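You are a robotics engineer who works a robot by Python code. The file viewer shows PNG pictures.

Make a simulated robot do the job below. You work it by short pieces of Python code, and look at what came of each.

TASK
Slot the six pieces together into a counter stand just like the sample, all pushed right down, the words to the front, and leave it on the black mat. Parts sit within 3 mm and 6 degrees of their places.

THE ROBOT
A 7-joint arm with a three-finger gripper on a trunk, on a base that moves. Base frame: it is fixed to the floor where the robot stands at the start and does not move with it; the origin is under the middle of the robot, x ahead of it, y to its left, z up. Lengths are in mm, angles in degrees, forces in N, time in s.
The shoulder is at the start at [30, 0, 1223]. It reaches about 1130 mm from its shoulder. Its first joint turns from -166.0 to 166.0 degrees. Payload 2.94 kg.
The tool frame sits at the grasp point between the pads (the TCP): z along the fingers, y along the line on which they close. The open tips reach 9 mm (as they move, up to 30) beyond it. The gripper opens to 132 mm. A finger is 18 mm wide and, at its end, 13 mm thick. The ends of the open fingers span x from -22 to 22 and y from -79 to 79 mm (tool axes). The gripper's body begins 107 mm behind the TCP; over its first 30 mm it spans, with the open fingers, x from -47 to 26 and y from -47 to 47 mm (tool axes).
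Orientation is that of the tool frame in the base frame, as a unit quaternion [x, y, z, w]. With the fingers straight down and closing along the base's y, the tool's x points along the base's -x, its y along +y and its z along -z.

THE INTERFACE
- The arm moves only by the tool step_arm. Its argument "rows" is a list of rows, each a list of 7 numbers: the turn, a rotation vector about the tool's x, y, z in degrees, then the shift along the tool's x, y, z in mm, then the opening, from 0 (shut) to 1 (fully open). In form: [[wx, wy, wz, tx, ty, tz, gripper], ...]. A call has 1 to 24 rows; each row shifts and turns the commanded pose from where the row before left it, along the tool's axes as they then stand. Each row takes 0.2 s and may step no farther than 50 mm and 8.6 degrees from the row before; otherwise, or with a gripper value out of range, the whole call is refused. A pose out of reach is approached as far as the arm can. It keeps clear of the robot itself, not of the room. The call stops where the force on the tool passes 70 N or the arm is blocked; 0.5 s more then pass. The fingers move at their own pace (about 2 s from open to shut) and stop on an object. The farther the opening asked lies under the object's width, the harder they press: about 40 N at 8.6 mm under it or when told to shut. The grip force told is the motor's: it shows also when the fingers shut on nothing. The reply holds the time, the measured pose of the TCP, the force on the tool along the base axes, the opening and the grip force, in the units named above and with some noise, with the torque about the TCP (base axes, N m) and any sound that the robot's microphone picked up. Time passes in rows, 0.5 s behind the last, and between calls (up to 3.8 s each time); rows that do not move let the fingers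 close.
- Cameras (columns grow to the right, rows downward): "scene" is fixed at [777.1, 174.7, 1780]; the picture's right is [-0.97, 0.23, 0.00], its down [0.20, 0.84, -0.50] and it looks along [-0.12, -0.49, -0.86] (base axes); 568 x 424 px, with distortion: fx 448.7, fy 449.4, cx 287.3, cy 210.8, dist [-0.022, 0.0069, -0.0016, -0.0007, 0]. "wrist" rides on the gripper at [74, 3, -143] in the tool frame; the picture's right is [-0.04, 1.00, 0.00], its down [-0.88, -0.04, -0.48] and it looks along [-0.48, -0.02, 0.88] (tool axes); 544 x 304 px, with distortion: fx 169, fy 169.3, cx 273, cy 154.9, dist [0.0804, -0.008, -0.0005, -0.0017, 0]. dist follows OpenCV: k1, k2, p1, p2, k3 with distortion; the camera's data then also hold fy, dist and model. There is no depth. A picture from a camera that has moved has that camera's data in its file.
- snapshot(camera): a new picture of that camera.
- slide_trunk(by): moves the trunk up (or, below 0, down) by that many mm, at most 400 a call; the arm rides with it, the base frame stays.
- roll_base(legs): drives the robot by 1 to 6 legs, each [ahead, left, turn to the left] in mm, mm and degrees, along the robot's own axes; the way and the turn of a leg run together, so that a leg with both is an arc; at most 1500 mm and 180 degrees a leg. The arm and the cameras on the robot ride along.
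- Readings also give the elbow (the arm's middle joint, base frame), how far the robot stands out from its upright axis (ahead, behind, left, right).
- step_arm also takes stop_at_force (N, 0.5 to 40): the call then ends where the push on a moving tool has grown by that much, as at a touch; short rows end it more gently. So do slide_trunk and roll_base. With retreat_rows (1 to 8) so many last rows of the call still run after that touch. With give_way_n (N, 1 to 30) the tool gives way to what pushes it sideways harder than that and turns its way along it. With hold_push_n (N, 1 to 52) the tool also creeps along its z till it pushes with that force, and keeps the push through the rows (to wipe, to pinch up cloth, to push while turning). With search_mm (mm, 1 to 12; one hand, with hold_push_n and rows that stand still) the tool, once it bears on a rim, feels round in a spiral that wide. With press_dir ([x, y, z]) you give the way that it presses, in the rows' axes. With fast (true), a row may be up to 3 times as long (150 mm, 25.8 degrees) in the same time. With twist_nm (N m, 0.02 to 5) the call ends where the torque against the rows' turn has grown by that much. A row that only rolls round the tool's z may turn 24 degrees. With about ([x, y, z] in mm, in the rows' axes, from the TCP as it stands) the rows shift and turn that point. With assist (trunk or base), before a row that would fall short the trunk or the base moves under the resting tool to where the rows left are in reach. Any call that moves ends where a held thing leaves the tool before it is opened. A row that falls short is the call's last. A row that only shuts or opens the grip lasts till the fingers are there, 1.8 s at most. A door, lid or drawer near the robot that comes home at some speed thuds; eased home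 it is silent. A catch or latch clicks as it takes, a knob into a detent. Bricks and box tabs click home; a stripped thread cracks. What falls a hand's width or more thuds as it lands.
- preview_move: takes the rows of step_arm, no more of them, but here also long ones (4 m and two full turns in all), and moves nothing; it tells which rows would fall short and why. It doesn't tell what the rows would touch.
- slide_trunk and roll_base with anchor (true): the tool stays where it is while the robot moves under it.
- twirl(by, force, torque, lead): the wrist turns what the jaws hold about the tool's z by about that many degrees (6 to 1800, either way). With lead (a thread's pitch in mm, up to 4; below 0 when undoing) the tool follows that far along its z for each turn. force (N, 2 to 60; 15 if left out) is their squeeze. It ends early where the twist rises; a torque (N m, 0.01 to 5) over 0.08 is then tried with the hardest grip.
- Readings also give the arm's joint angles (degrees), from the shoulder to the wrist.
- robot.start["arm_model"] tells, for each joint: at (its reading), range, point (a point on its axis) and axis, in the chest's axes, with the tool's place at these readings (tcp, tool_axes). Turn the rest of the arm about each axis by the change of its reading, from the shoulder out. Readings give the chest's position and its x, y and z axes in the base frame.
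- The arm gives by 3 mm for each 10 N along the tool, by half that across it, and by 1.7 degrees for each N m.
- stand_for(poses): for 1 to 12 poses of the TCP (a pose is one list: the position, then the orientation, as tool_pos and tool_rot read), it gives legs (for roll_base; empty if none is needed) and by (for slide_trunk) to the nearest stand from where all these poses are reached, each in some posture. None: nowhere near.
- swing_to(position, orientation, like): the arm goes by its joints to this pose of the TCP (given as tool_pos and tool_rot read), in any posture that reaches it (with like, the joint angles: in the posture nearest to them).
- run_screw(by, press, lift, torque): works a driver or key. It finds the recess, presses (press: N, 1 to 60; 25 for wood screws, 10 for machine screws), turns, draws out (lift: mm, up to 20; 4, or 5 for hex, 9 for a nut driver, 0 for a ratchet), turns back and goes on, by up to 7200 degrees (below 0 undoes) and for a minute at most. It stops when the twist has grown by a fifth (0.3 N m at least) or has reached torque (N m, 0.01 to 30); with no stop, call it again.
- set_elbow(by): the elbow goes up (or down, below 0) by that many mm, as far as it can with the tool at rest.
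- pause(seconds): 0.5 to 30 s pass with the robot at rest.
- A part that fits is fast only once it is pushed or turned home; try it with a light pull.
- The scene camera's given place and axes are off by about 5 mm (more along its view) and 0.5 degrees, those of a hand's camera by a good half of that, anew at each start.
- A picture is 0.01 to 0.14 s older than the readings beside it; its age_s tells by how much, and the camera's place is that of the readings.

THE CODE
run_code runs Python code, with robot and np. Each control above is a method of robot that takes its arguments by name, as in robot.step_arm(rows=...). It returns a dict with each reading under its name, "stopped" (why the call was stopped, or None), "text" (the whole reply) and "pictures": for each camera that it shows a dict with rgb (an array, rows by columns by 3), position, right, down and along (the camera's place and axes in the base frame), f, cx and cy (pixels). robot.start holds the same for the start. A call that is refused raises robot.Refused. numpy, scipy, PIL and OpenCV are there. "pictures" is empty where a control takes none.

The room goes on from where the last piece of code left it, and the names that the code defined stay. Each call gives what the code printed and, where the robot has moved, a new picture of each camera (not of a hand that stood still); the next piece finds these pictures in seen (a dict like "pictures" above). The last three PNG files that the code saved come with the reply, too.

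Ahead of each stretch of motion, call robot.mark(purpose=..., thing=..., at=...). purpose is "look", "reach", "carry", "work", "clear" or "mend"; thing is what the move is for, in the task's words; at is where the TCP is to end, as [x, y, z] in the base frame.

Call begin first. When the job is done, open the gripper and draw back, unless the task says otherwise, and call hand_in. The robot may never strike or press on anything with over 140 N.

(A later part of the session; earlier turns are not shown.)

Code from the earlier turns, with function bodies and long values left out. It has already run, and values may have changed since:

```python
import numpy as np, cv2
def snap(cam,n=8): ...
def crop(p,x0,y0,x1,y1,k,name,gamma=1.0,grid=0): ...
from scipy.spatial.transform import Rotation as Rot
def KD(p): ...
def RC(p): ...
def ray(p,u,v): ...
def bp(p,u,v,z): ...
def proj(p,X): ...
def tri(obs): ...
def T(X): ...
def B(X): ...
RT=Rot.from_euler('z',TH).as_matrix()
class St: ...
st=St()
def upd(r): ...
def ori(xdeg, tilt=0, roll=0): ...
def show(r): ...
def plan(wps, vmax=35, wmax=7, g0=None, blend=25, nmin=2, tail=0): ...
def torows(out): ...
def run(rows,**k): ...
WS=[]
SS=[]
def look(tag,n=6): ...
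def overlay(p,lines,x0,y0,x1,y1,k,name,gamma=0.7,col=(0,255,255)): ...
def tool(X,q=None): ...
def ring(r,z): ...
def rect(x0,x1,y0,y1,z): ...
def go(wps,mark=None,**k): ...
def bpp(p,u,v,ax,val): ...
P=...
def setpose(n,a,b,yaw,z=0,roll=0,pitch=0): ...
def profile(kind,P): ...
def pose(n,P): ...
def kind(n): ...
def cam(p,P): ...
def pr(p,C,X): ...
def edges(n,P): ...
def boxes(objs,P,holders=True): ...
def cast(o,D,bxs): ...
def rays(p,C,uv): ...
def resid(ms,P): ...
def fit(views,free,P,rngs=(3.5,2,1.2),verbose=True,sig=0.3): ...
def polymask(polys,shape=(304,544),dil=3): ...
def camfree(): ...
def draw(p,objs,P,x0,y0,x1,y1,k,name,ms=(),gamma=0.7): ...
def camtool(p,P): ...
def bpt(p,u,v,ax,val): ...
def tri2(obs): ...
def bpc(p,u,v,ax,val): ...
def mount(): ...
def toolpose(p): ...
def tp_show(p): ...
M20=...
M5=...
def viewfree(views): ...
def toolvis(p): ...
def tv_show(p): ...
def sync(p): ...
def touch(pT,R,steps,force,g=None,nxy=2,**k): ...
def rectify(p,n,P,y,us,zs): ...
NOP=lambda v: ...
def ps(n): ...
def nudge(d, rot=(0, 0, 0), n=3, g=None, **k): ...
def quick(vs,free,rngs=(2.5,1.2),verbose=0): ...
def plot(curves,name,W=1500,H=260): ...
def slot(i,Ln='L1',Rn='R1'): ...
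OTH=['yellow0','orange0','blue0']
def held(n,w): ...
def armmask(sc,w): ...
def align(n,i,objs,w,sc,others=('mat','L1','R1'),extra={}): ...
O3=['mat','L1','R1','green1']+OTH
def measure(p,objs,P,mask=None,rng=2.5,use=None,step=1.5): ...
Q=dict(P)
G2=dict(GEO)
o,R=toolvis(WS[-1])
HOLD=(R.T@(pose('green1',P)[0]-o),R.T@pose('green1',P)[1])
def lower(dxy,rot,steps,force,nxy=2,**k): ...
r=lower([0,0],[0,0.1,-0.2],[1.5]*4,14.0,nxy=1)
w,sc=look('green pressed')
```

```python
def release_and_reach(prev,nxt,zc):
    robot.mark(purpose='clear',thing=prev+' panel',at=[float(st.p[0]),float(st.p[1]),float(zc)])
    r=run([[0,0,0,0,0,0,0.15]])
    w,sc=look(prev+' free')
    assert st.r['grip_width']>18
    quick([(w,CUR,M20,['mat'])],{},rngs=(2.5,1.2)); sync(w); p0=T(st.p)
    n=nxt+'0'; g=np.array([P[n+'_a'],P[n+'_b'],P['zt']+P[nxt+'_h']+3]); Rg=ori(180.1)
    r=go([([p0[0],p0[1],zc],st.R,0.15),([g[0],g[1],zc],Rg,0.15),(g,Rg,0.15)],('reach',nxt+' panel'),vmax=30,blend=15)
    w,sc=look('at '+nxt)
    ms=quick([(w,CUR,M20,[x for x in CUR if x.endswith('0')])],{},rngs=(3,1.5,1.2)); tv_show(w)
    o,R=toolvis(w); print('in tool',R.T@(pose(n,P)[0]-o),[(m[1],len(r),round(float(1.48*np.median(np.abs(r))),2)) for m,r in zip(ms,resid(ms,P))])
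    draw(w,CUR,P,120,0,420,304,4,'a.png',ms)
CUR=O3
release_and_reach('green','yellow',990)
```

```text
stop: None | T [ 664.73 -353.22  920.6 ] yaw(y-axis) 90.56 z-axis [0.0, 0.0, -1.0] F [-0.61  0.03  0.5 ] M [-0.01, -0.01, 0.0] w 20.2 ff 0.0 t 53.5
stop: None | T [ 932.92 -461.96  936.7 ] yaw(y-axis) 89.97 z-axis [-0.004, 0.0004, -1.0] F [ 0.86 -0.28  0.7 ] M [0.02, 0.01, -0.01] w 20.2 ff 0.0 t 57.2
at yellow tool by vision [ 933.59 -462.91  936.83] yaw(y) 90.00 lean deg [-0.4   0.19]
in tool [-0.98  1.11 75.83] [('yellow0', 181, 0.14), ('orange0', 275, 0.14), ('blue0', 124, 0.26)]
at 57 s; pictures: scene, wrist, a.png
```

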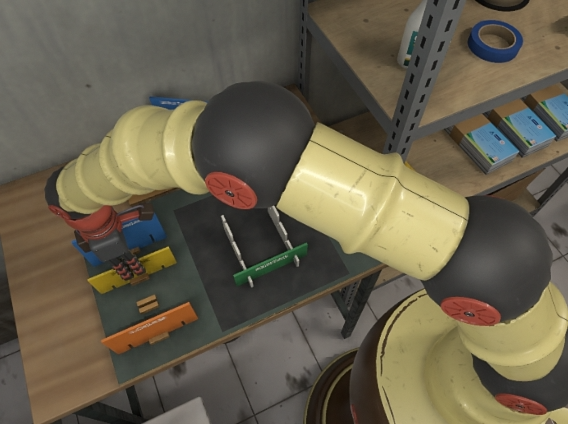

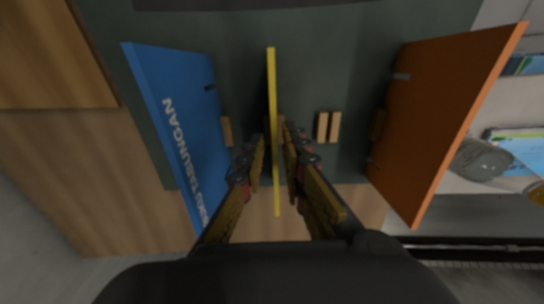

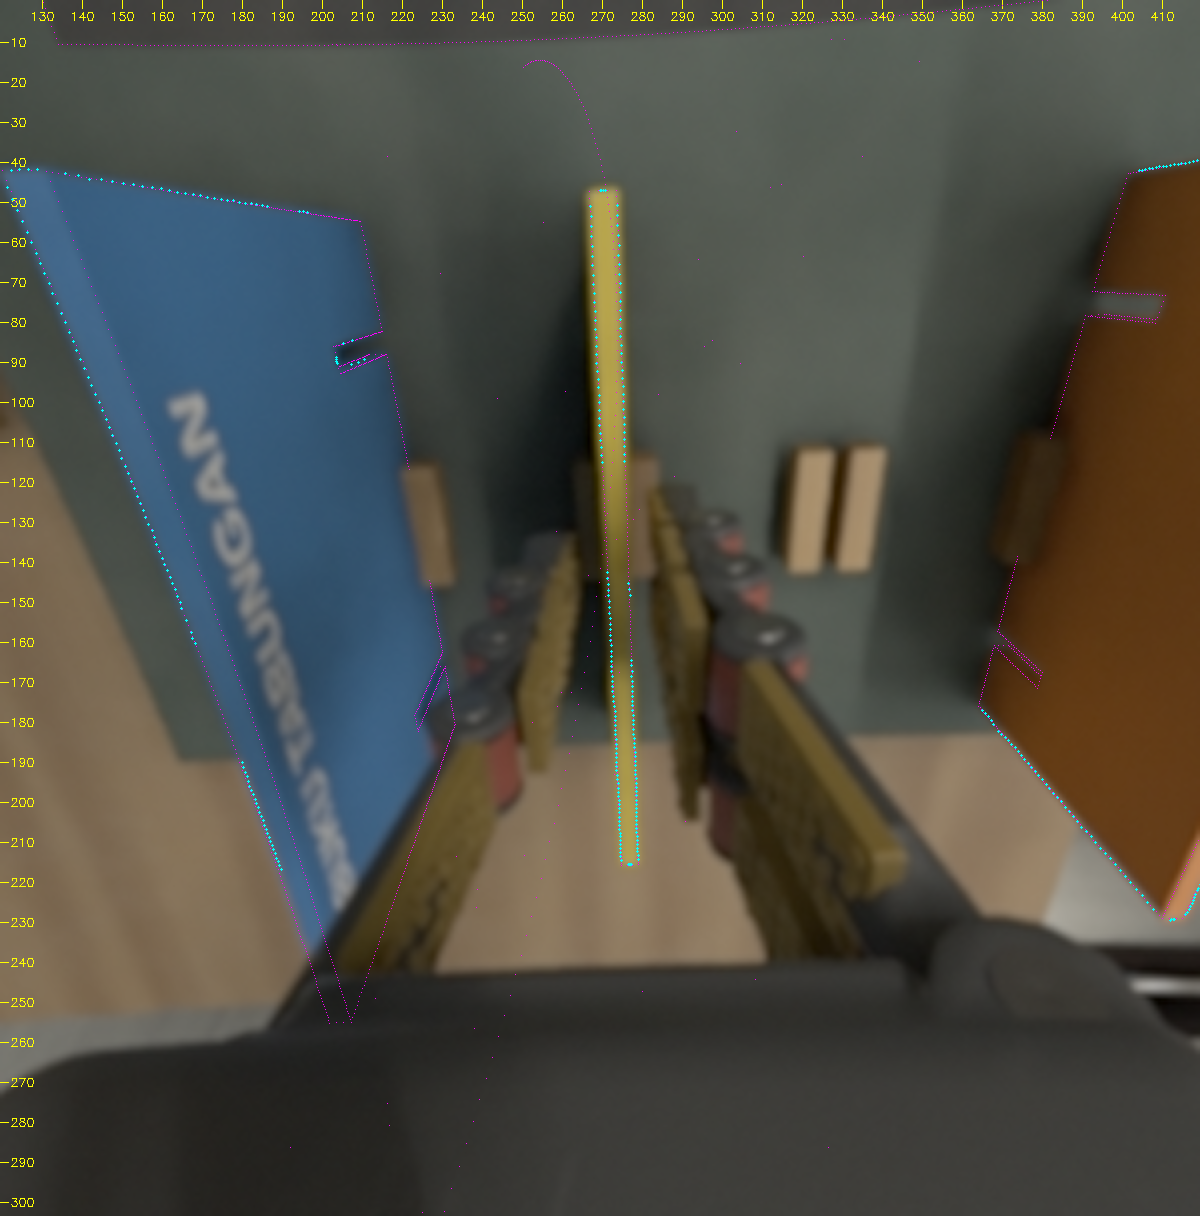

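```python
def clone(a,b):
    for k in('a','b','z','yaw','pit','roll'): P[b+'_'+k]=P[a+'_'+k]
def remeasure(placed,wfree,wnow,scnow,Ln,Rn):
    fr={}
    for n in [Ln,Rn]+placed:
        fr.update({n+'_a':2,n+'_b':2,n+'_yaw':1,n+'_roll':(0,.3)}); P[n+'_z']=0; P[n+'_pit']=0
    for n in placed: fr[n+'_z']=(0,1)
    ms=quick([(wfree,CUR,M20,['mat',Ln,Rn]+placed),(scnow,CUR,armmask(scnow,wnow),[Ln,Rn]+placed)],fr,rngs=(2,1.2))
    for n in [Ln,Rn]+placed: ps(n)
    for i in range(4): print(i,slot(i,Ln,Rn))
clone('L1','L2'); clone('R1','R2'); CUR=['mat','L2','R2','green1']+OTH
remeasure(['green1'],WS[-2],WS[-1],SS[-1],'L2','R2')
def grip(name):
    global HOLD
    n=name+'0'; w=WS[-1]; sync(w); o,R=toolvis(w); top=pose(n,P)[0]+pose(n,P)[1]@[0,0,P[name+'_h']-15]; d=R.T@(top-o)
    robot.mark(purpose='reach',thing=name+' panel',at=st.p.tolist())
    lean=np.degrees(R[:2,2]); Rn=Rot.from_rotvec(B(np.radians([-lean[1]*.7,lean[0]*.7,0])))*st.R; pn=st.p+B([0,0.8*(d[1]+0.25),0])
    r=run(torows([(pn,Rn,0.0),(pn,Rn,0.0)])[:1]+[[0,0,0,0,0,0,0.0]]*2)
    w,sc=look('grip '+name); 
    ms=quick([(w,CUR,M5,['mat']+[x for x in CUR if x.endswith('0')])],{n+'_b':1,n+'_yaw':1,n+'_roll':.5,n+'_a':.3},rngs=(2.5,1.2)); tv_show(w)
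    o,R=toolvis(w); HOLD=(R.T@(pose(n,P)[0]-o),R.T@pose(n,P)[1]); print('in tool',HOLD[0]); ps(n)
def carry(name,i,Ln,Rn,zb,lift):
    assert 4<st.r['grip_width']<6 and st.r['finger_force']>30
    n=name+'0'; w=WS[-1]; sync(w); p0=T(st.p); c,yw,_=slot(i,Ln,Rn)
    Rp=Rot.from_euler('z',yw,degrees=True).as_matrix(); Rt=Rp@HOLD[1].T; Rg=Rot.from_matrix(RT@Rt); pt=c-Rt@HOLD[0]
    r=go([(p0+[0,0,lift],st.R,0),(pt+[0,0,lift],Rg,0),(pt+[0,0,zb],Rg,0)],('carry',name+' panel',pt),vmax=28,blend=20)
    return look(name+' over')
def align(n,i,objs,w,sc,Ln,Rn,extra={}):
    others=[x for x in objs if x!=n and not x.endswith('0')]
    quick([(w,[x for x in objs if x!=n],M5|polymask([[(261,30),(278,30),(284,225),(266,225)]]),others)],{},rngs=(2.5,))
    fr=held(n,w); am=armmask(sc,w); c,yw,sp_=slot(i,Ln,Rn)
    ms=quick([(w,objs,M5,others+[n])],{**fr,**extra},rngs=(2,1.2))
    print('wrist: off',pose(n,P)[0]-c,'yaw off %.2f'%(P[n+'_yaw']-yw),[(m[1],len(r),round(float(1.48*np.median(np.abs(r))),2)) for m,r in zip(ms,resid(ms,P))])
    Q=dict(P); m2=fit([(sc,objs,am,[n])],{n+'_a':3,n+'_b':3,n+'_yaw':1},Q,rngs=(1.5,1.2),verbose=0)
    print('scene: off',pose(n,Q)[0]-c,'yaw off %.2f'%(Q[n+'_yaw']-yw))
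    ms=quick([(w,objs,M5,others+[n]),(sc,objs,am,[n])],{**fr,**extra},rngs=(1.2,)); tv_show(w); ps(n)
    err=pose(n,P)[0]-c; ey=P[n+'_yaw']-yw; print('joint: off',err,'yaw off %.2f'%ey)
    draw(w,objs,P,130,30,400,230,5,'a.png',ms); draw(sc,objs,P,200,160,325,295,8,'b.png',ms)
    return err,ey
grip('yellow')
w,sc=carry('yellow',1,'L2','R2',56,90)
CUR=['mat','L2','R2','green1','yellow1','orange0','blue0']
err,ey=align('yellow1',1,CUR,w,sc,'L2','R2')
```

```text
L2 [ 719.85 -412.76    0.    -89.87    0.      0.01]
R2 [ 609.54 -413.63    0.    -90.07    0.      0.02]
green1 [ 664.27 -353.5     0.34    0.56    0.     -0.07]
0 (array([ 664.66, -353.35,  861.  ]), np.float64(0.45443891336959474), np.float64(110.1026760823033))
1 (array([ 664.69, -393.22,  861.  ]), np.float64(0.45390246296511066), np.float64(110.24312113933391))
2 (array([ 664.71, -433.09,  861.  ]), np.float64(0.4533673776516374), np.float64(110.3835662060041))
3 (array([ 664.73, -472.96,  861.  ]), np.float64(0.45283365222541183), np.float64(110.52401128227704))
stop: None | T [ 931.85 -461.22  936.9 ] yaw(y-axis) 89.63 z-axis [0.0018, -0.0022, -1.0] F [-0.2   0.04  0.7 ] M [0.04, -0.01, -0.02] w 5.2 ff 9.5 t 57.9
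grip yellow tool by vision [ 932.67 -462.14  936.96] yaw(y) 89.47 lean deg [-0.06 -0.01]
in tool [-1.38 -0.23 75.96]
yellow0 [ 933.97 -462.39    0.     -0.98    0.      0.43]
Traceback (most recent call last):
  File "code38", line 42, in <module>
    w,sc=carry('yellow',1,'L2','R2',56,90)
         ~~~~~^^^^^^^^^^^^^^^^^^^^^^^^^^^^
  File "code38", line 24, in carry
    assert 4<st.r['grip_width']<6 and st.r['finger_force']>30
           ^^^^^^^^^^^^^^^^^^^^^^^^^^^^^^^^^^^^^^^^^^^^^^^^^^
AssertionError
at 58 s; pictures: scene, wrist
```

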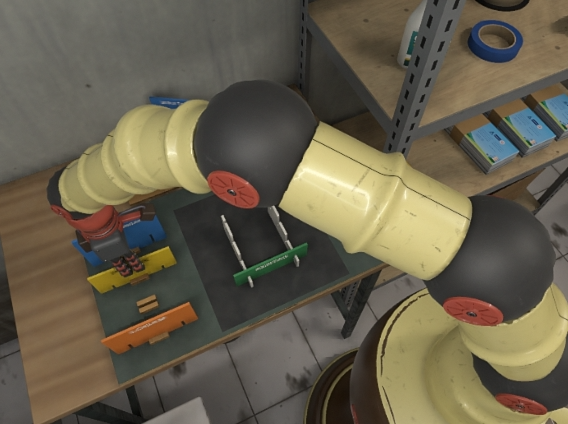

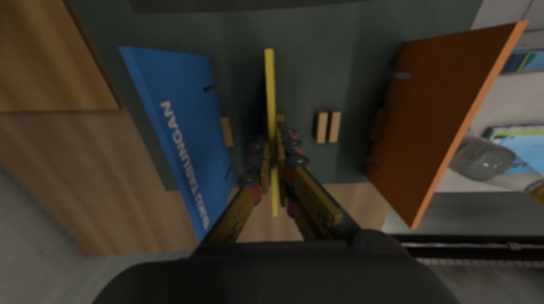

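```python
r=run([[0,0,0,0,0,0,0.0]])
def gethold(name,tag):
    global HOLD
    n=name+'0'; w,sc=look(tag)
    ms=quick([(w,CUR,M5,['mat']+[x for x in CUR if x.endswith('0')])],{n+'_b':1,n+'_yaw':1,n+'_roll':.5,n+'_a':.3},rngs=(2.5,1.2)); tv_show(w)
    o,R=toolvis(w); HOLD=(R.T@(pose(n,P)[0]-o),R.T@pose(n,P)[1]); print('in tool',HOLD[0]); ps(n)
gethold('yellow','grip yellow2')
w,sc=carry('yellow',1,'L2','R2',56,90)
CUR=['mat','L2','R2','green1','yellow1','orange0','blue0']
err,ey=align('yellow1',1,CUR,w,sc,'L2','R2')
```

```text
stop: None | T [ 931.89 -461.02  936.8 ] yaw(y-axis) 89.63 z-axis [0.0018, -0.0022, -1.0] F [0.57 1.72 0.5 ] M [0.07, -0.01, -0.02] w 4.7 ff 29.2 t 58.2
grip yellow2 tool by vision [ 932.72 -461.87  936.94] yaw(y) 89.50 lean deg [-0.06  0.02]
in tool [-1.44 -0.51 75.94]
yellow0 [ 934.09 -462.36    0.     -0.65    0.      0.23]
Traceback (most recent call last):
  File "code39", line 9, in <module>
    w,sc=carry('yellow',1,'L2','R2',56,90)
         ~~~~~^^^^^^^^^^^^^^^^^^^^^^^^^^^^
  File "code38", line 24, in carry
    assert 4<st.r['grip_width']<6 and st.r['finger_force']>30
           ^^^^^^^^^^^^^^^^^^^^^^^^^^^^^^^^^^^^^^^^^^^^^^^^^^
AssertionError
at 58 s; pictures: scene, wrist
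```

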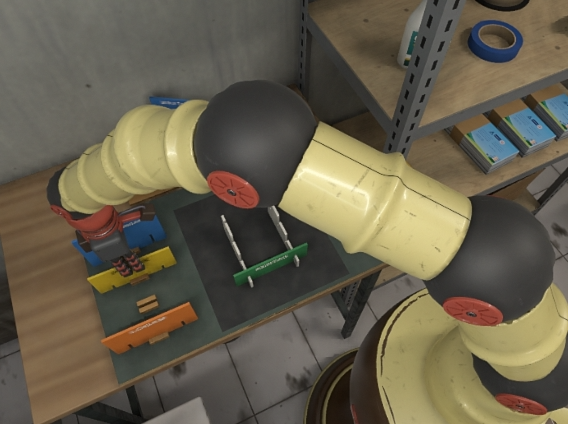

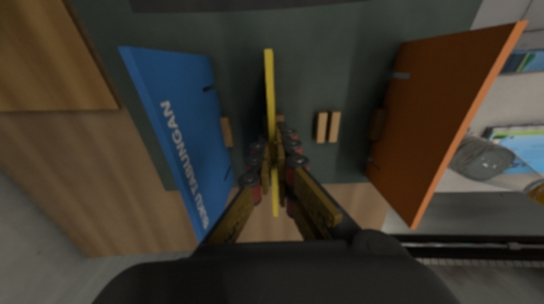

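```python
def carry(name,i,Ln,Rn,zb,lift,via=None):
    assert 4<st.r['grip_width']<6 and st.r['finger_force']>20
    n=name+'0'; w=WS[-1]; sync(w); p0=T(st.p); c,yw,_=slot(i,Ln,Rn)
    Rp=Rot.from_euler('z',yw,degrees=True).as_matrix(); Rt=Rp@HOLD[1].T; Rg=Rot.from_matrix(RT@Rt); pt=c-Rt@HOLD[0]
    r=go([(p0+[0,0,lift],st.R,0),(pt+[0,0,lift],Rg,0),(pt+[0,0,zb],Rg,0)],('carry',name+' panel',pt),vmax=28,blend=20)
    return look(name+' over')
w,sc=carry('yellow',1,'L2','R2',56,90)
CUR=['mat','L2','R2','green1','yellow1','orange0','blue0']
err,ey=align('yellow1',1,CUR,w,sc,'L2','R2')
```

```text
stop: None | T [ 663.74 -393.59  993.8 ] yaw(y-axis) 90.56 z-axis [-0.0048, -0.0076, -1.0] F [0.36 0.23 1.  ] M [-0.0, -0.02, 0.02] w 4.7 ff 38.7 t 62.1
wrist: off [ 0.75 -0.13 56.42] yaw off 0.08 [('mat', 148, 0.1), ('L2', 49, 0.18), ('R2', 119, 0.18), ('green1', 52, 0.06), ('yellow1', 148, 0.1)]
scene: off [ 0.57  0.26 56.42] yaw off 0.09
yellow over tool by vision [ 664.23 -392.36  993.44] yaw(y) 90.60 lean deg [-0.23 -0.4 ]
yellow1 [ 665.4  -393.22   56.15    0.55    0.18   -0.27]
joint: off [ 0.72 -0.01 56.15] yaw off 0.10
at 62 s; pictures: scene, wrist, a.png, b.png
```

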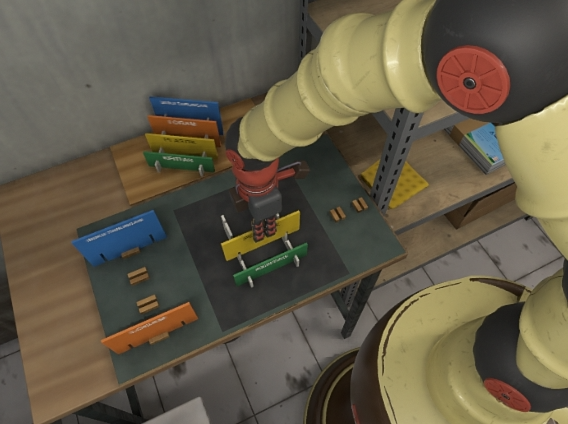

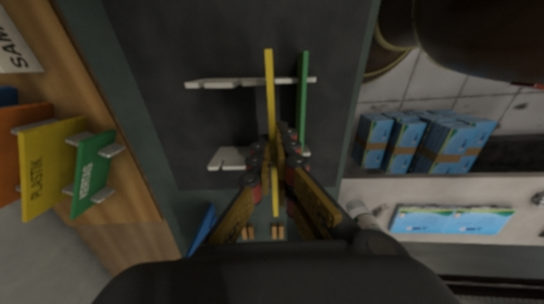

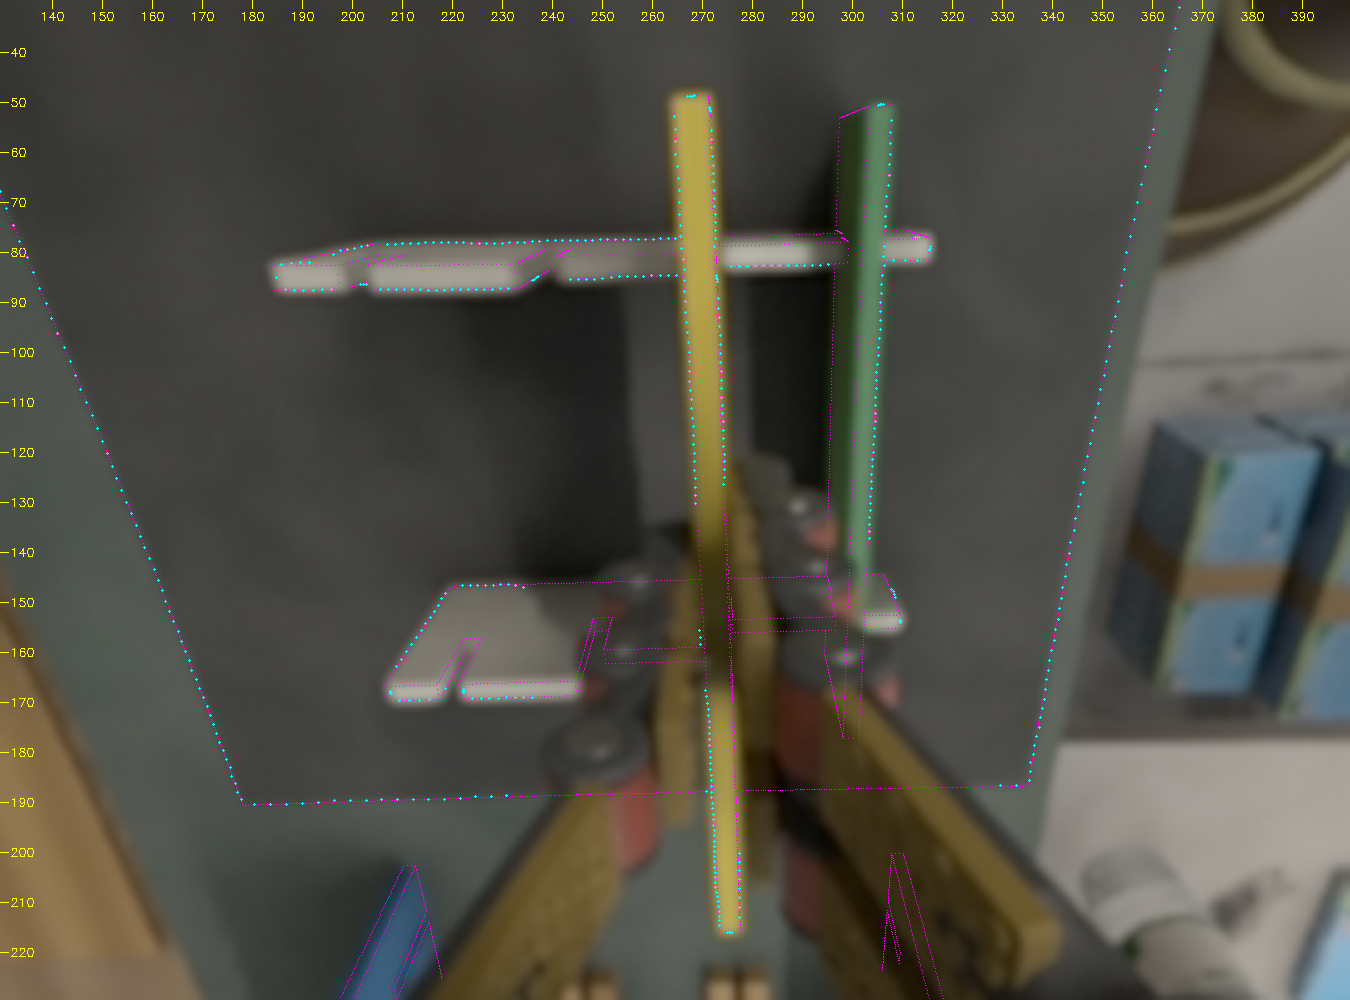

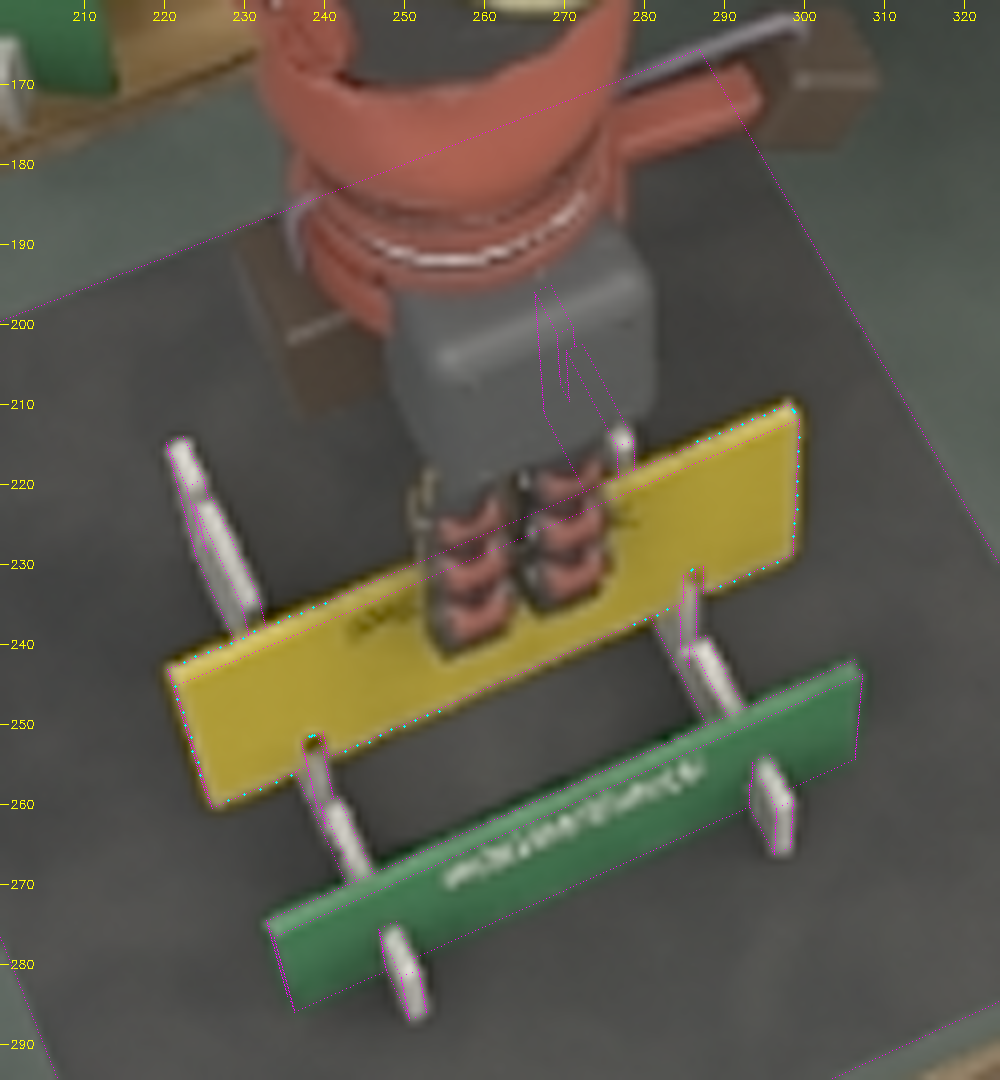

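```python
def sethold(n):
    global HOLD
    o,R=toolvis(WS[-1]); HOLD=(R.T@(pose(n,P)[0]-o),R.T@pose(n,P)[1])
def corr(n,err,ey,gain=0.8,rg=0.6,db=0):
    rot=-np.array([P[n+'_roll'],P[n+'_pit'],ey])*rg; sw=np.cross(np.radians(rot),[0,0,-HOLD[0][2]])
    return -gain*err[:2]-sw[:2]+[0,db],rot
sethold('yellow1'); sync(WS[-1]); d,rot=corr('yellow1',err,ey,db=0.15); print(d,rot)
r=lower(d,rot,[2,2]+[3.25]*10,3.0)
w,sc=look('yellow mouth')
err,ey=align('yellow1',1,CUR,w,sc,'L2','R2')
```

```text
[-0.72 -0.06] [ 0.16 -0.11 -0.06]
stop: stopped in row 10: the force on the tool changed by as much as was asked; the commanded pose now lies on the row's line, as far along as the tool got | T [ 663.53 -395.08  969.7 ] yaw(y-axis) 90.56 z-axis [-0.0048, -0.0076, -1.0] F [ 0.45  0.21 -0.1 ] M [0.02, 0.02, -0.03] w 4.7 ff 38.2 t 64.6
wrist: off [ 0.19 -1.4  33.21] yaw off 0.11 [('mat', 162, 0.11), ('L2', 60, 0.14), ('R2', 123, 0.16), ('green1', 57, 0.2), ('yellow1', 148, 0.12)]
scene: off [-0.26 -1.12 33.21] yaw off 0.10
yellow mouth tool by vision [ 663.61 -393.69  970.37] yaw(y) 90.62 lean deg [-0.25 -0.35]
yellow1 [ 664.83 -394.54   32.98    0.58    0.15   -0.3 ]
joint: off [ 0.14 -1.32 32.98] yaw off 0.12
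at 65 s; pictures: scene, wrist, a.png, b.png
```

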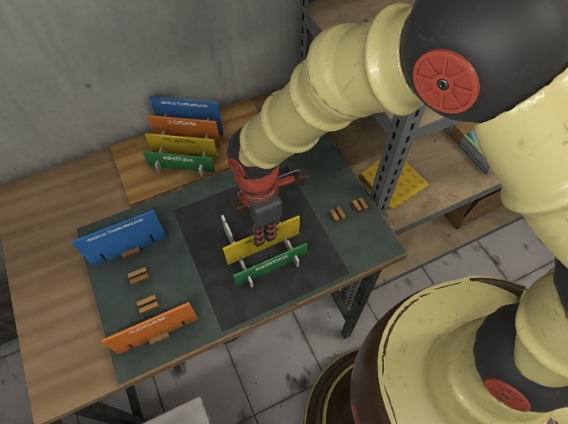

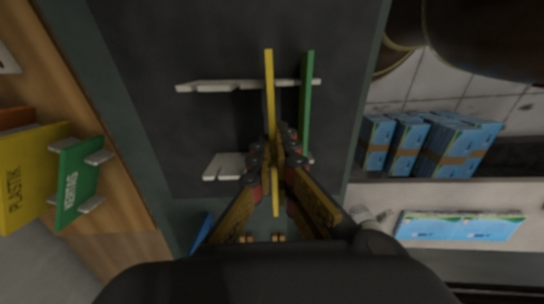

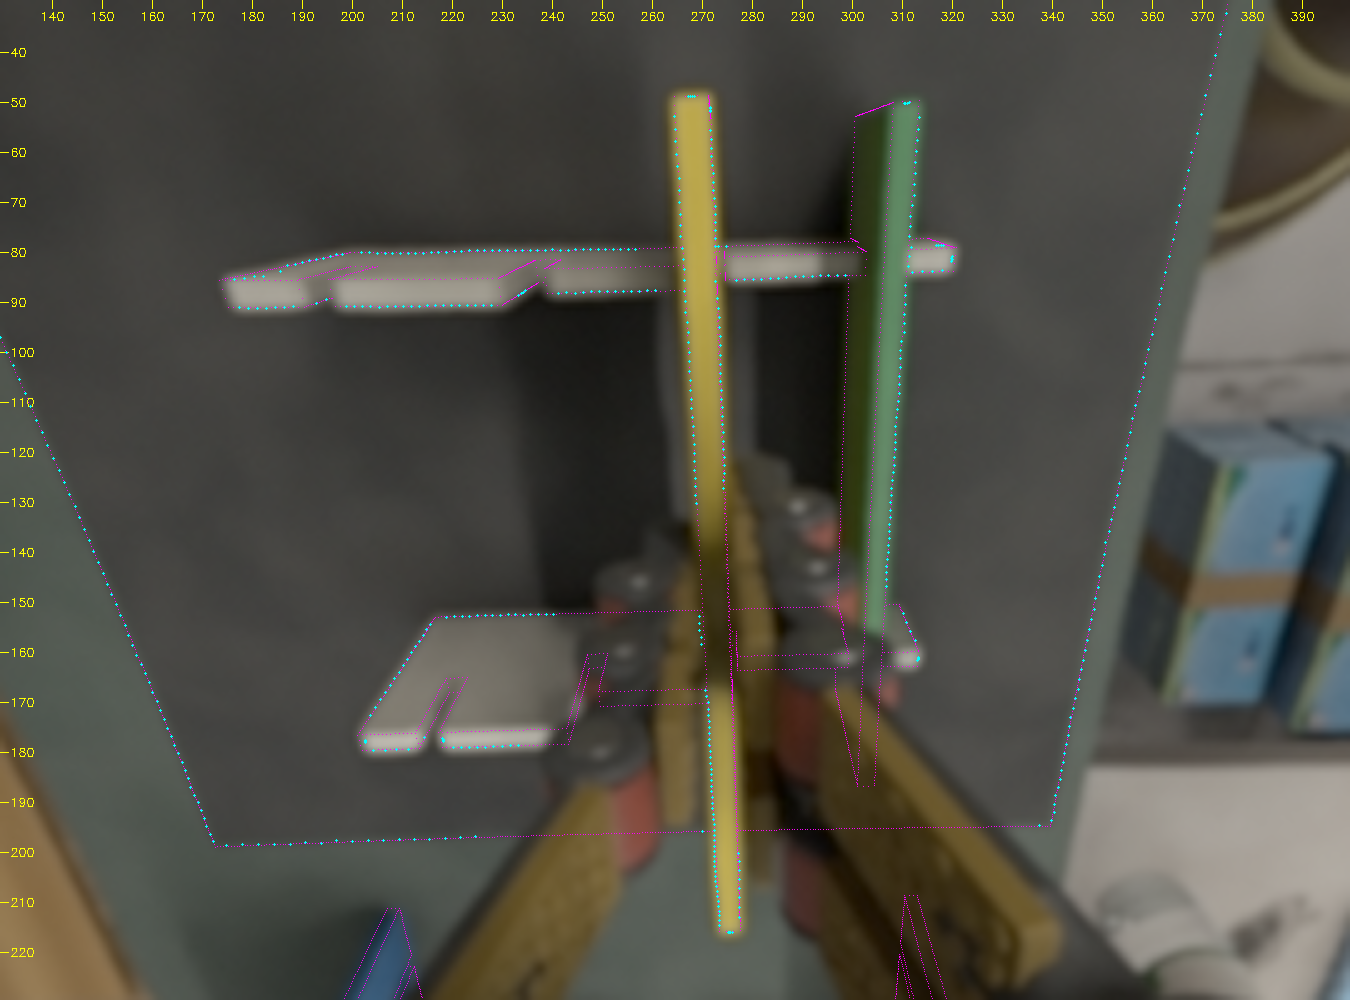

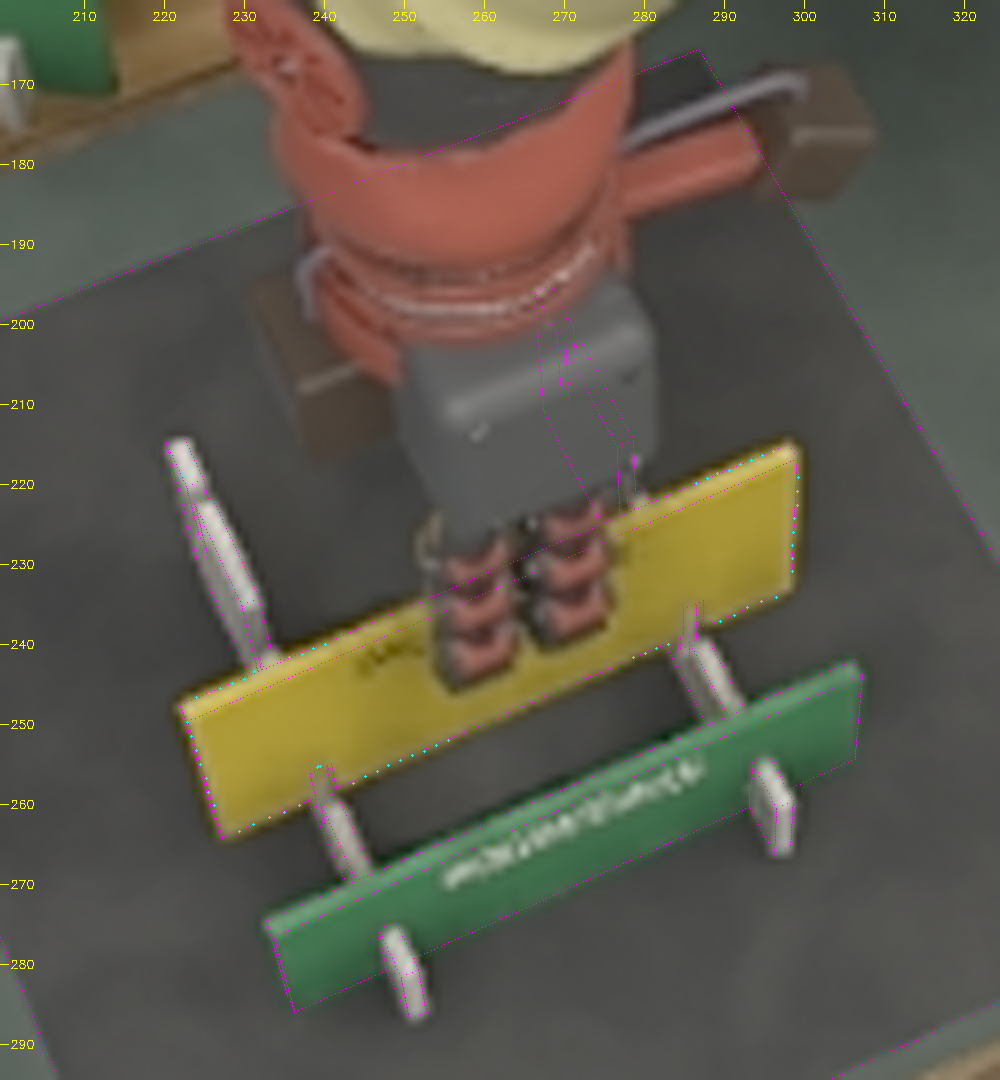

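```python
sync(WS[-1]); d,rot=corr('yellow1',err,ey,gain=1.0,rg=0.9,db=0.25); print(d,rot)
robot.mark(purpose='work',thing='yellow panel',at=(st.p-[0,0,33]).tolist())
r=lower(d,rot,[-0.2,0.5,1,1.5]+[2.2]*4+[1.5]*5+[2.2]*8,5.0,nxy=1)
w,sc=look('yellow in')
err,ey=align('yellow1',1,CUR,w,sc,'L2','R2')
```

```text
[-0.32  1.22] [ 0.27 -0.14 -0.11]
stop: stopped in row 21: the force on the tool changed by as much as was asked; the commanded pose now lies on the row's line, as far along as the tool got | T [ 662.88 -392.38  938.  ] yaw(y-axis) 90.67 z-axis [0.004, -0.0004, -1.0] F [-0.59  0.12 -0.3 ] M [0.02, 0.02, 0.01] w 4.7 ff 38.3 t 69.2
wrist: off [-0.02  0.29  0.78] yaw off 0.10 [('mat', 184, 0.12), ('L2', 70, 0.22), ('R2', 154, 0.19), ('green1', 64, 0.12), ('yellow1', 143, 0.11)]
scene: off [-0.21  0.89  0.78] yaw off 0.09
yellow in tool by vision [ 662.73 -392.61  937.94] yaw(y) 90.62 lean deg [0.27 0.17]
yellow1 [ 664.73 -392.83    0.29    0.57   -0.43    0.12]
joint: off [0.04 0.39 0.29] yaw off 0.12
at 69 s; pictures: scene, wrist, a.png, b.png
```

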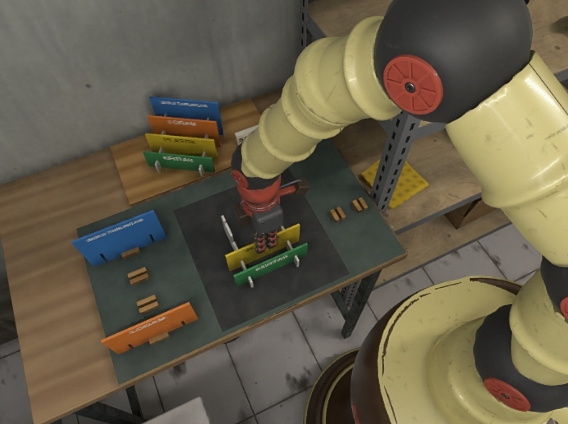

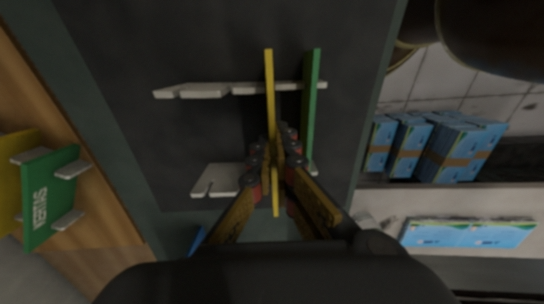

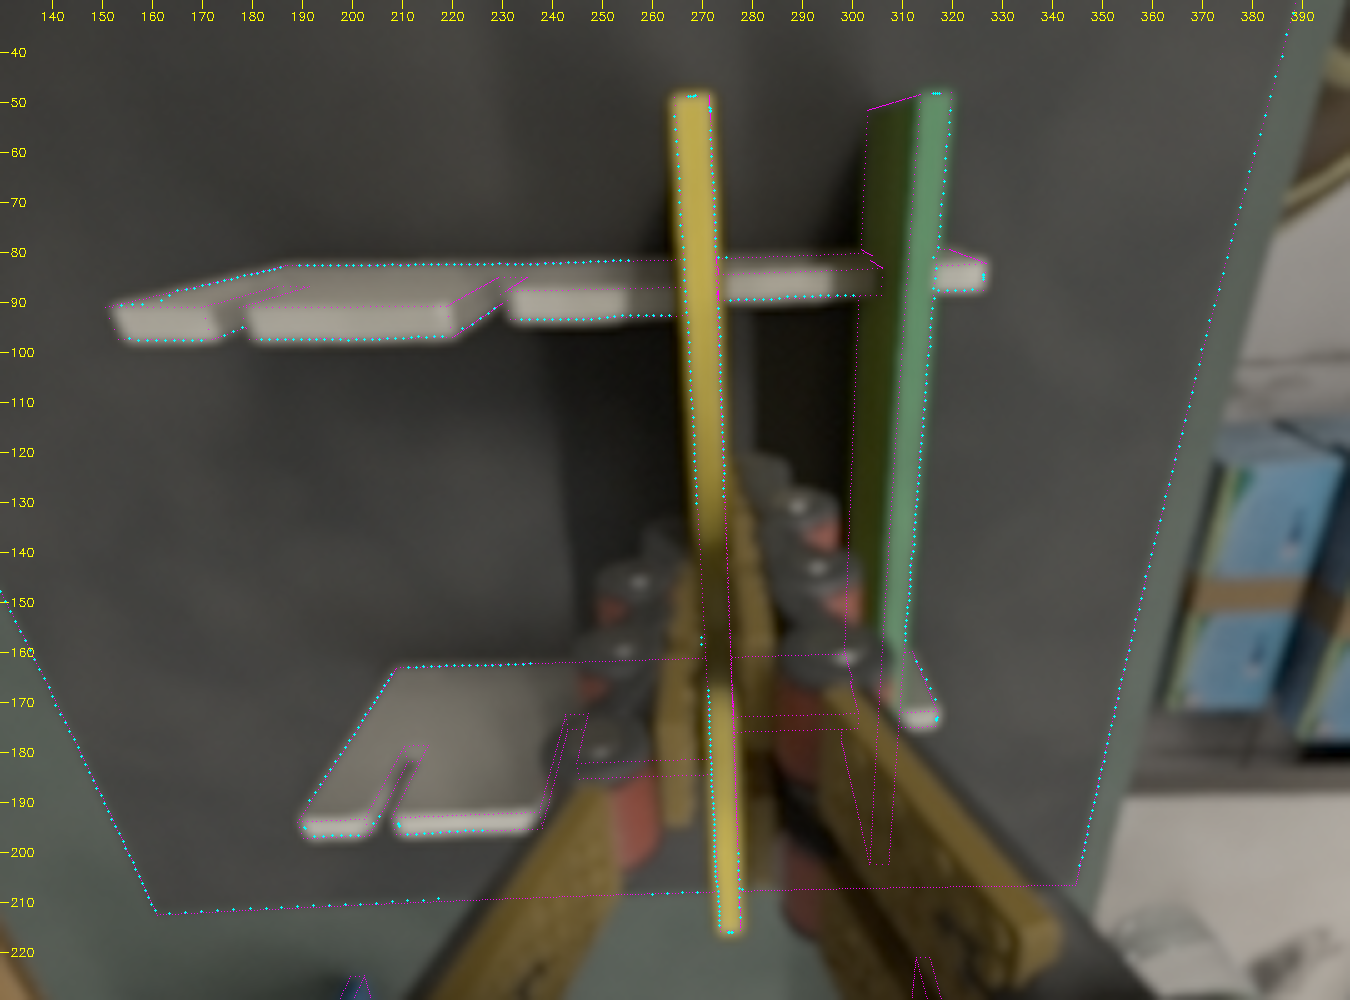

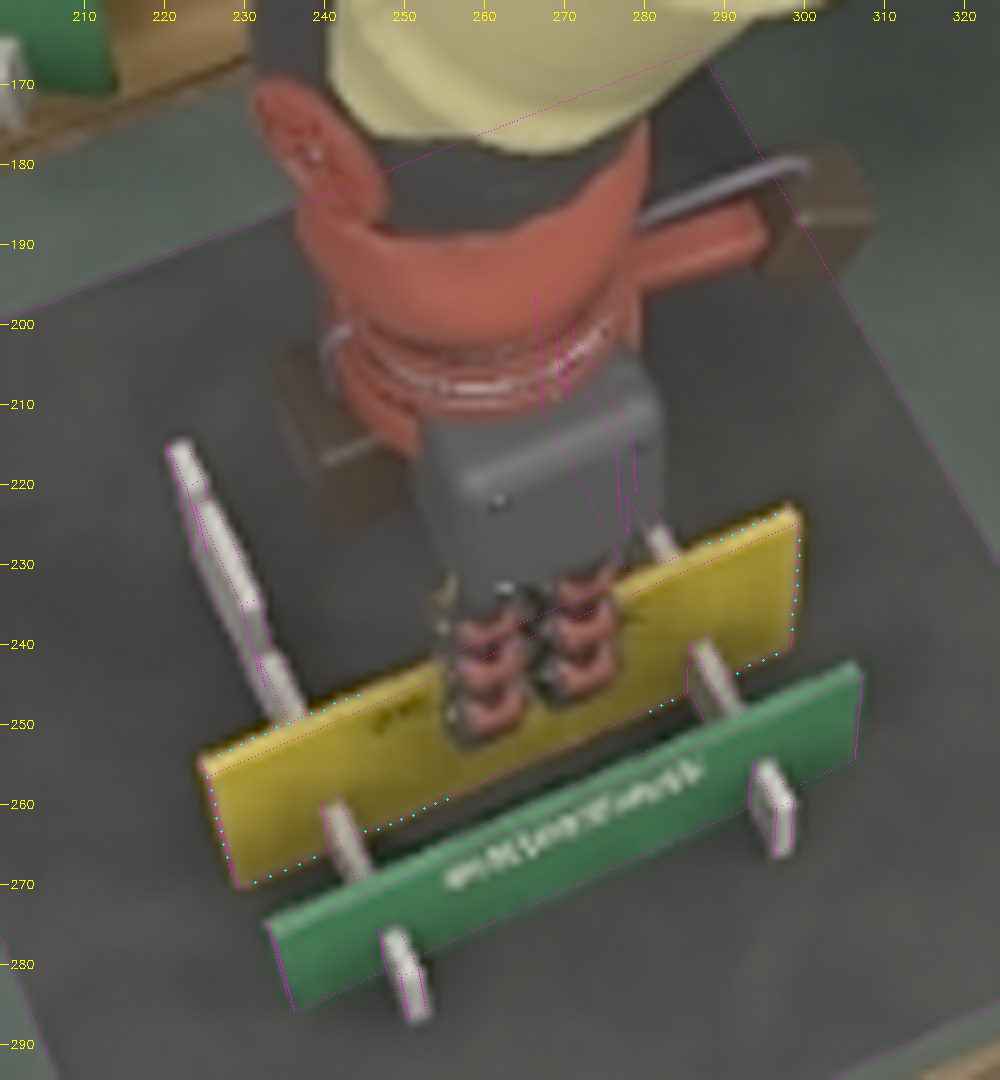

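```python
sync(WS[-1])
r=lower([0.2,-0.1],[0,0.2,0],[1.6]*4,12.0,nxy=1)
release_and_reach('yellow','orange',1008)
clone('L2','L3'); clone('R2','R3'); CUR=['mat','L3','R3','green1','yellow1','orange0','blue0']
remeasure(['green1','yellow1'],WS[-2],WS[-1],SS[-1],'L3','R3')
```

```text
stop: stopped in row 4: the force on the tool changed by as much as was asked; the commanded pose now lies on the row's line, as far along as the tool got | T [ 662.4 -393.2  937. ] yaw(y-axis) 90.67 z-axis [0.002, -0.0002, -1.0] F [0.49 0.41 2.3 ] M [-0.01, 0.1, 0.03] w 4.7 ff 37.7 t 70.7
stop: None | T [ 663.35 -392.08  936.2 ] yaw(y-axis) 90.56 z-axis [0.0, 0.0, -1.0] F [ 0.75 -1.28 -0.6 ] M [-0.02, -0.02, -0.03] w 20.2 ff 0.0 t 71.4
stop: None | T [ 932.47 -321.72  958.9 ] yaw(y-axis) 90.10 z-axis [0.0014, -0.0062, -1.0] F [-0.62  0.44 -0.7 ] M [-0.01, -0.05, 0.0] w 20.2 ff 0.1 t 75.1
at orange tool by vision [ 933.47 -322.72  958.88] yaw(y) 90.08 lean deg [ 0.07 -0.3 ]
in tool [-0.4   1.79 97.87] [('orange0', 175, 0.15), ('blue0', 76, 0.13)]
L3 [ 719.64 -412.98    0.    -89.48    0.     -0.05]
R3 [ 609.7  -413.85    0.    -89.56    0.     -0.01]
green1 [ 664.58 -353.05    0.02    0.61    0.     -0.01]
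yellow1 [ 665.02 -393.64    0.39    0.59    0.     -0.24]
0 (array([ 664.17, -353.57,  861.  ]), np.float64(0.4531193179227749), np.float64(109.86047548697611))
1 (array([ 664.5 , -393.44,  861.  ]), np.float64(0.4531311790999817), np.float64(109.9104899880671))
2 (array([ 664.84, -433.31,  861.  ]), np.float64(0.4531430294872997), np.float64(109.96050448916257))
3 (array([ 665.17, -473.18,  861.  ]), np.float64(0.4531548690994433), np.float64(110.01051899026297))
at 75 s; pictures: scene, wrist, a.png
```

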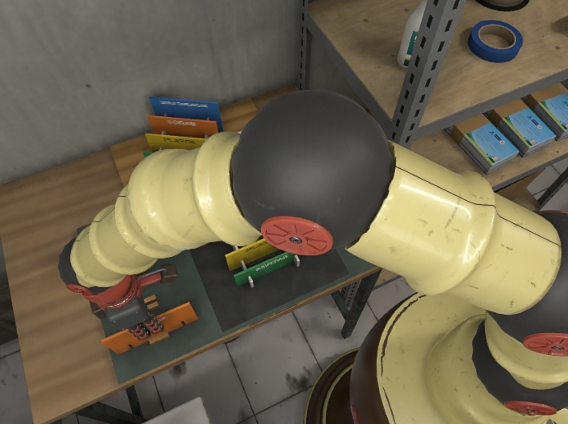

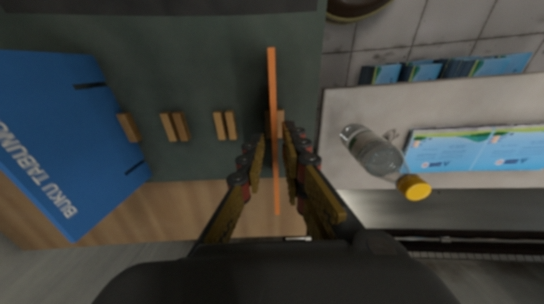

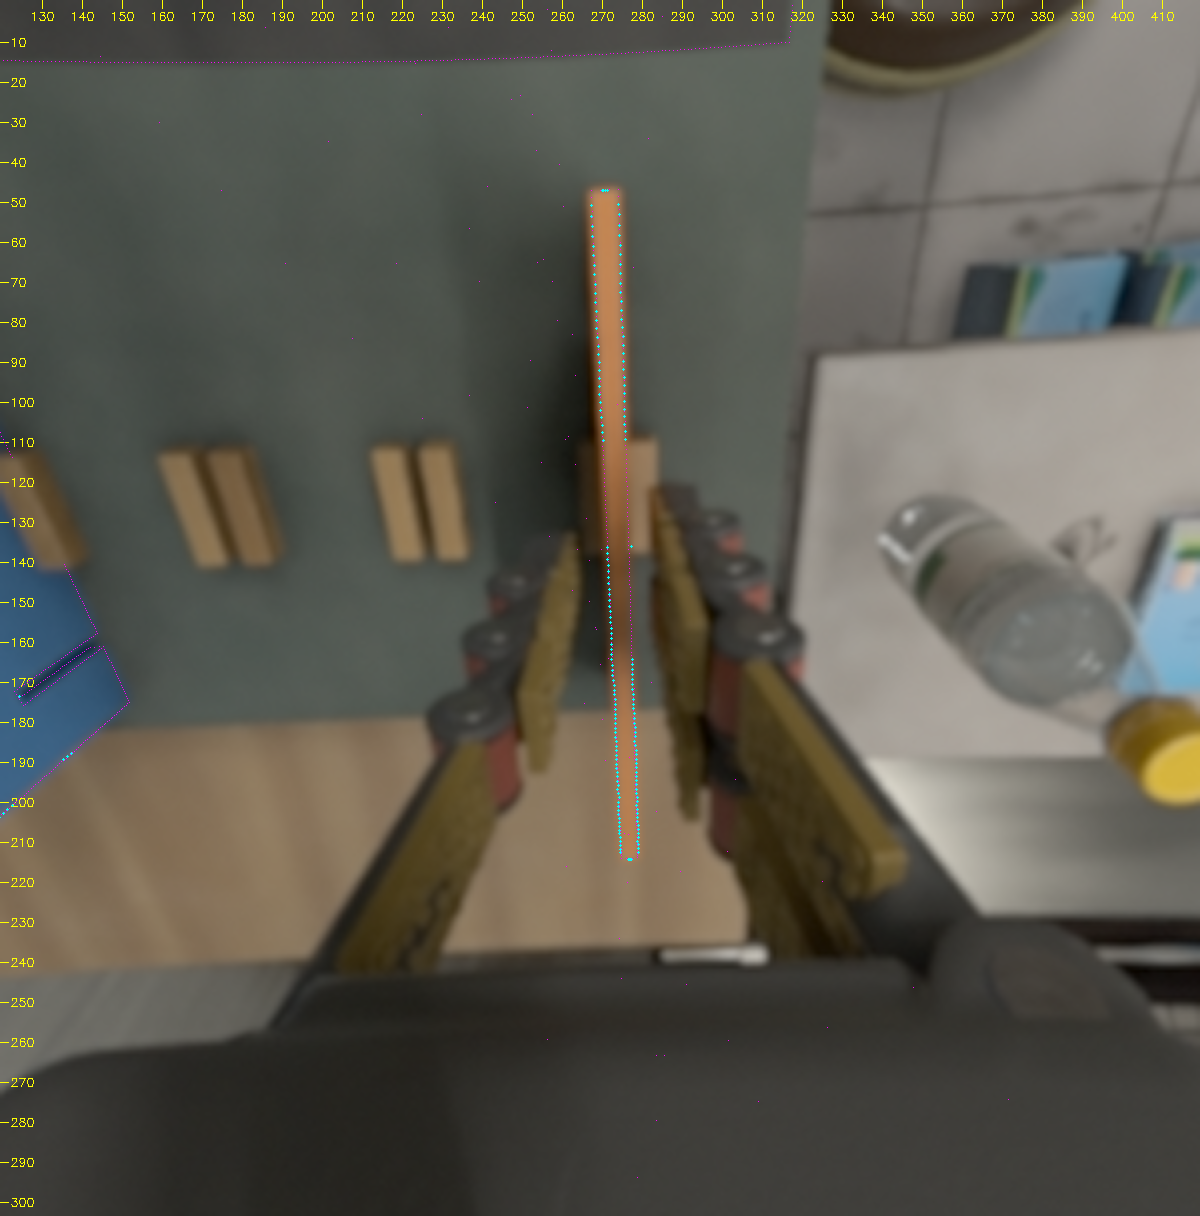

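```python
def grip(name):
    n=name+'0'; w=WS[-1]; sync(w); o,R=toolvis(w); top=pose(n,P)[0]+pose(n,P)[1]@[0,0,P[name+'_h']-15]; d=R.T@(top-o)
    robot.mark(purpose='reach',thing=name+' panel',at=st.p.tolist())
    lean=np.degrees(R[:2,2]); Rn=Rot.from_rotvec(B(np.radians([-lean[1]*.7,lean[0]*.7,0])))*st.R; pn=st.p+B([0,(d[1]+0.25),0])
    r=run(torows([(pn,Rn,0.15)])+[[0,0,0,0,0,0,0.0]]*2)
    gethold(name,'grip '+name)
grip('orange')
w,sc=carry('orange',2,'L3','R3',74,102)
CUR=['mat','L3','R3','green1','yellow1','orange1','blue0']
err,ey=align('orange1',2,CUR,w,sc,'L3','R3')
```

```text
stop: None | T [ 933.81 -321.18  959.4 ] yaw(y-axis) 90.21 z-axis [0.0022, 0.0018, -1.0] F [-0.54 -0.6   0.8 ] M [0.02, -0.0, -0.01] w 4.8 ff 38.4 t 76.6
grip orange tool by vision [ 933.41 -321.04  959.46] yaw(y) 90.13 lean deg [0.05 0.02]
in tool [-0.55 -0.63 98.46]
orange0 [ 934.04 -321.63    0.     -0.01    0.      0.06]
stop: None | T [ 662.78 -431.92 1030.1 ] yaw(y-axis) 90.67 z-axis [0.0026, 0.0058, -1.0] F [-0.76  0.26  0.6 ] M [0.03, -0.04, -0.02] w 4.8 ff 38.4 t 80.7
wrist: off [-0.18  1.74 71.56] yaw off 0.25 [('mat', 137, 0.1), ('L3', 17, 0.51), ('R3', 78, 0.17), ('green1', 77, 0.11), ('yellow1', 55, 0.2), ('orange1', 148, 0.12)]
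scene: off [-0.92  1.96 71.56] yaw off 0.27
orange over tool by vision [ 663.89 -431.51 1030.98] yaw(y) 90.77 lean deg [0.08 0.42]
orange1 [ 664.38 -431.47   71.39    0.7     0.03    0.34]
joint: off [-0.45  1.84 71.39] yaw off 0.25
at 81 s; pictures: scene, wrist, a.png, b.png
```

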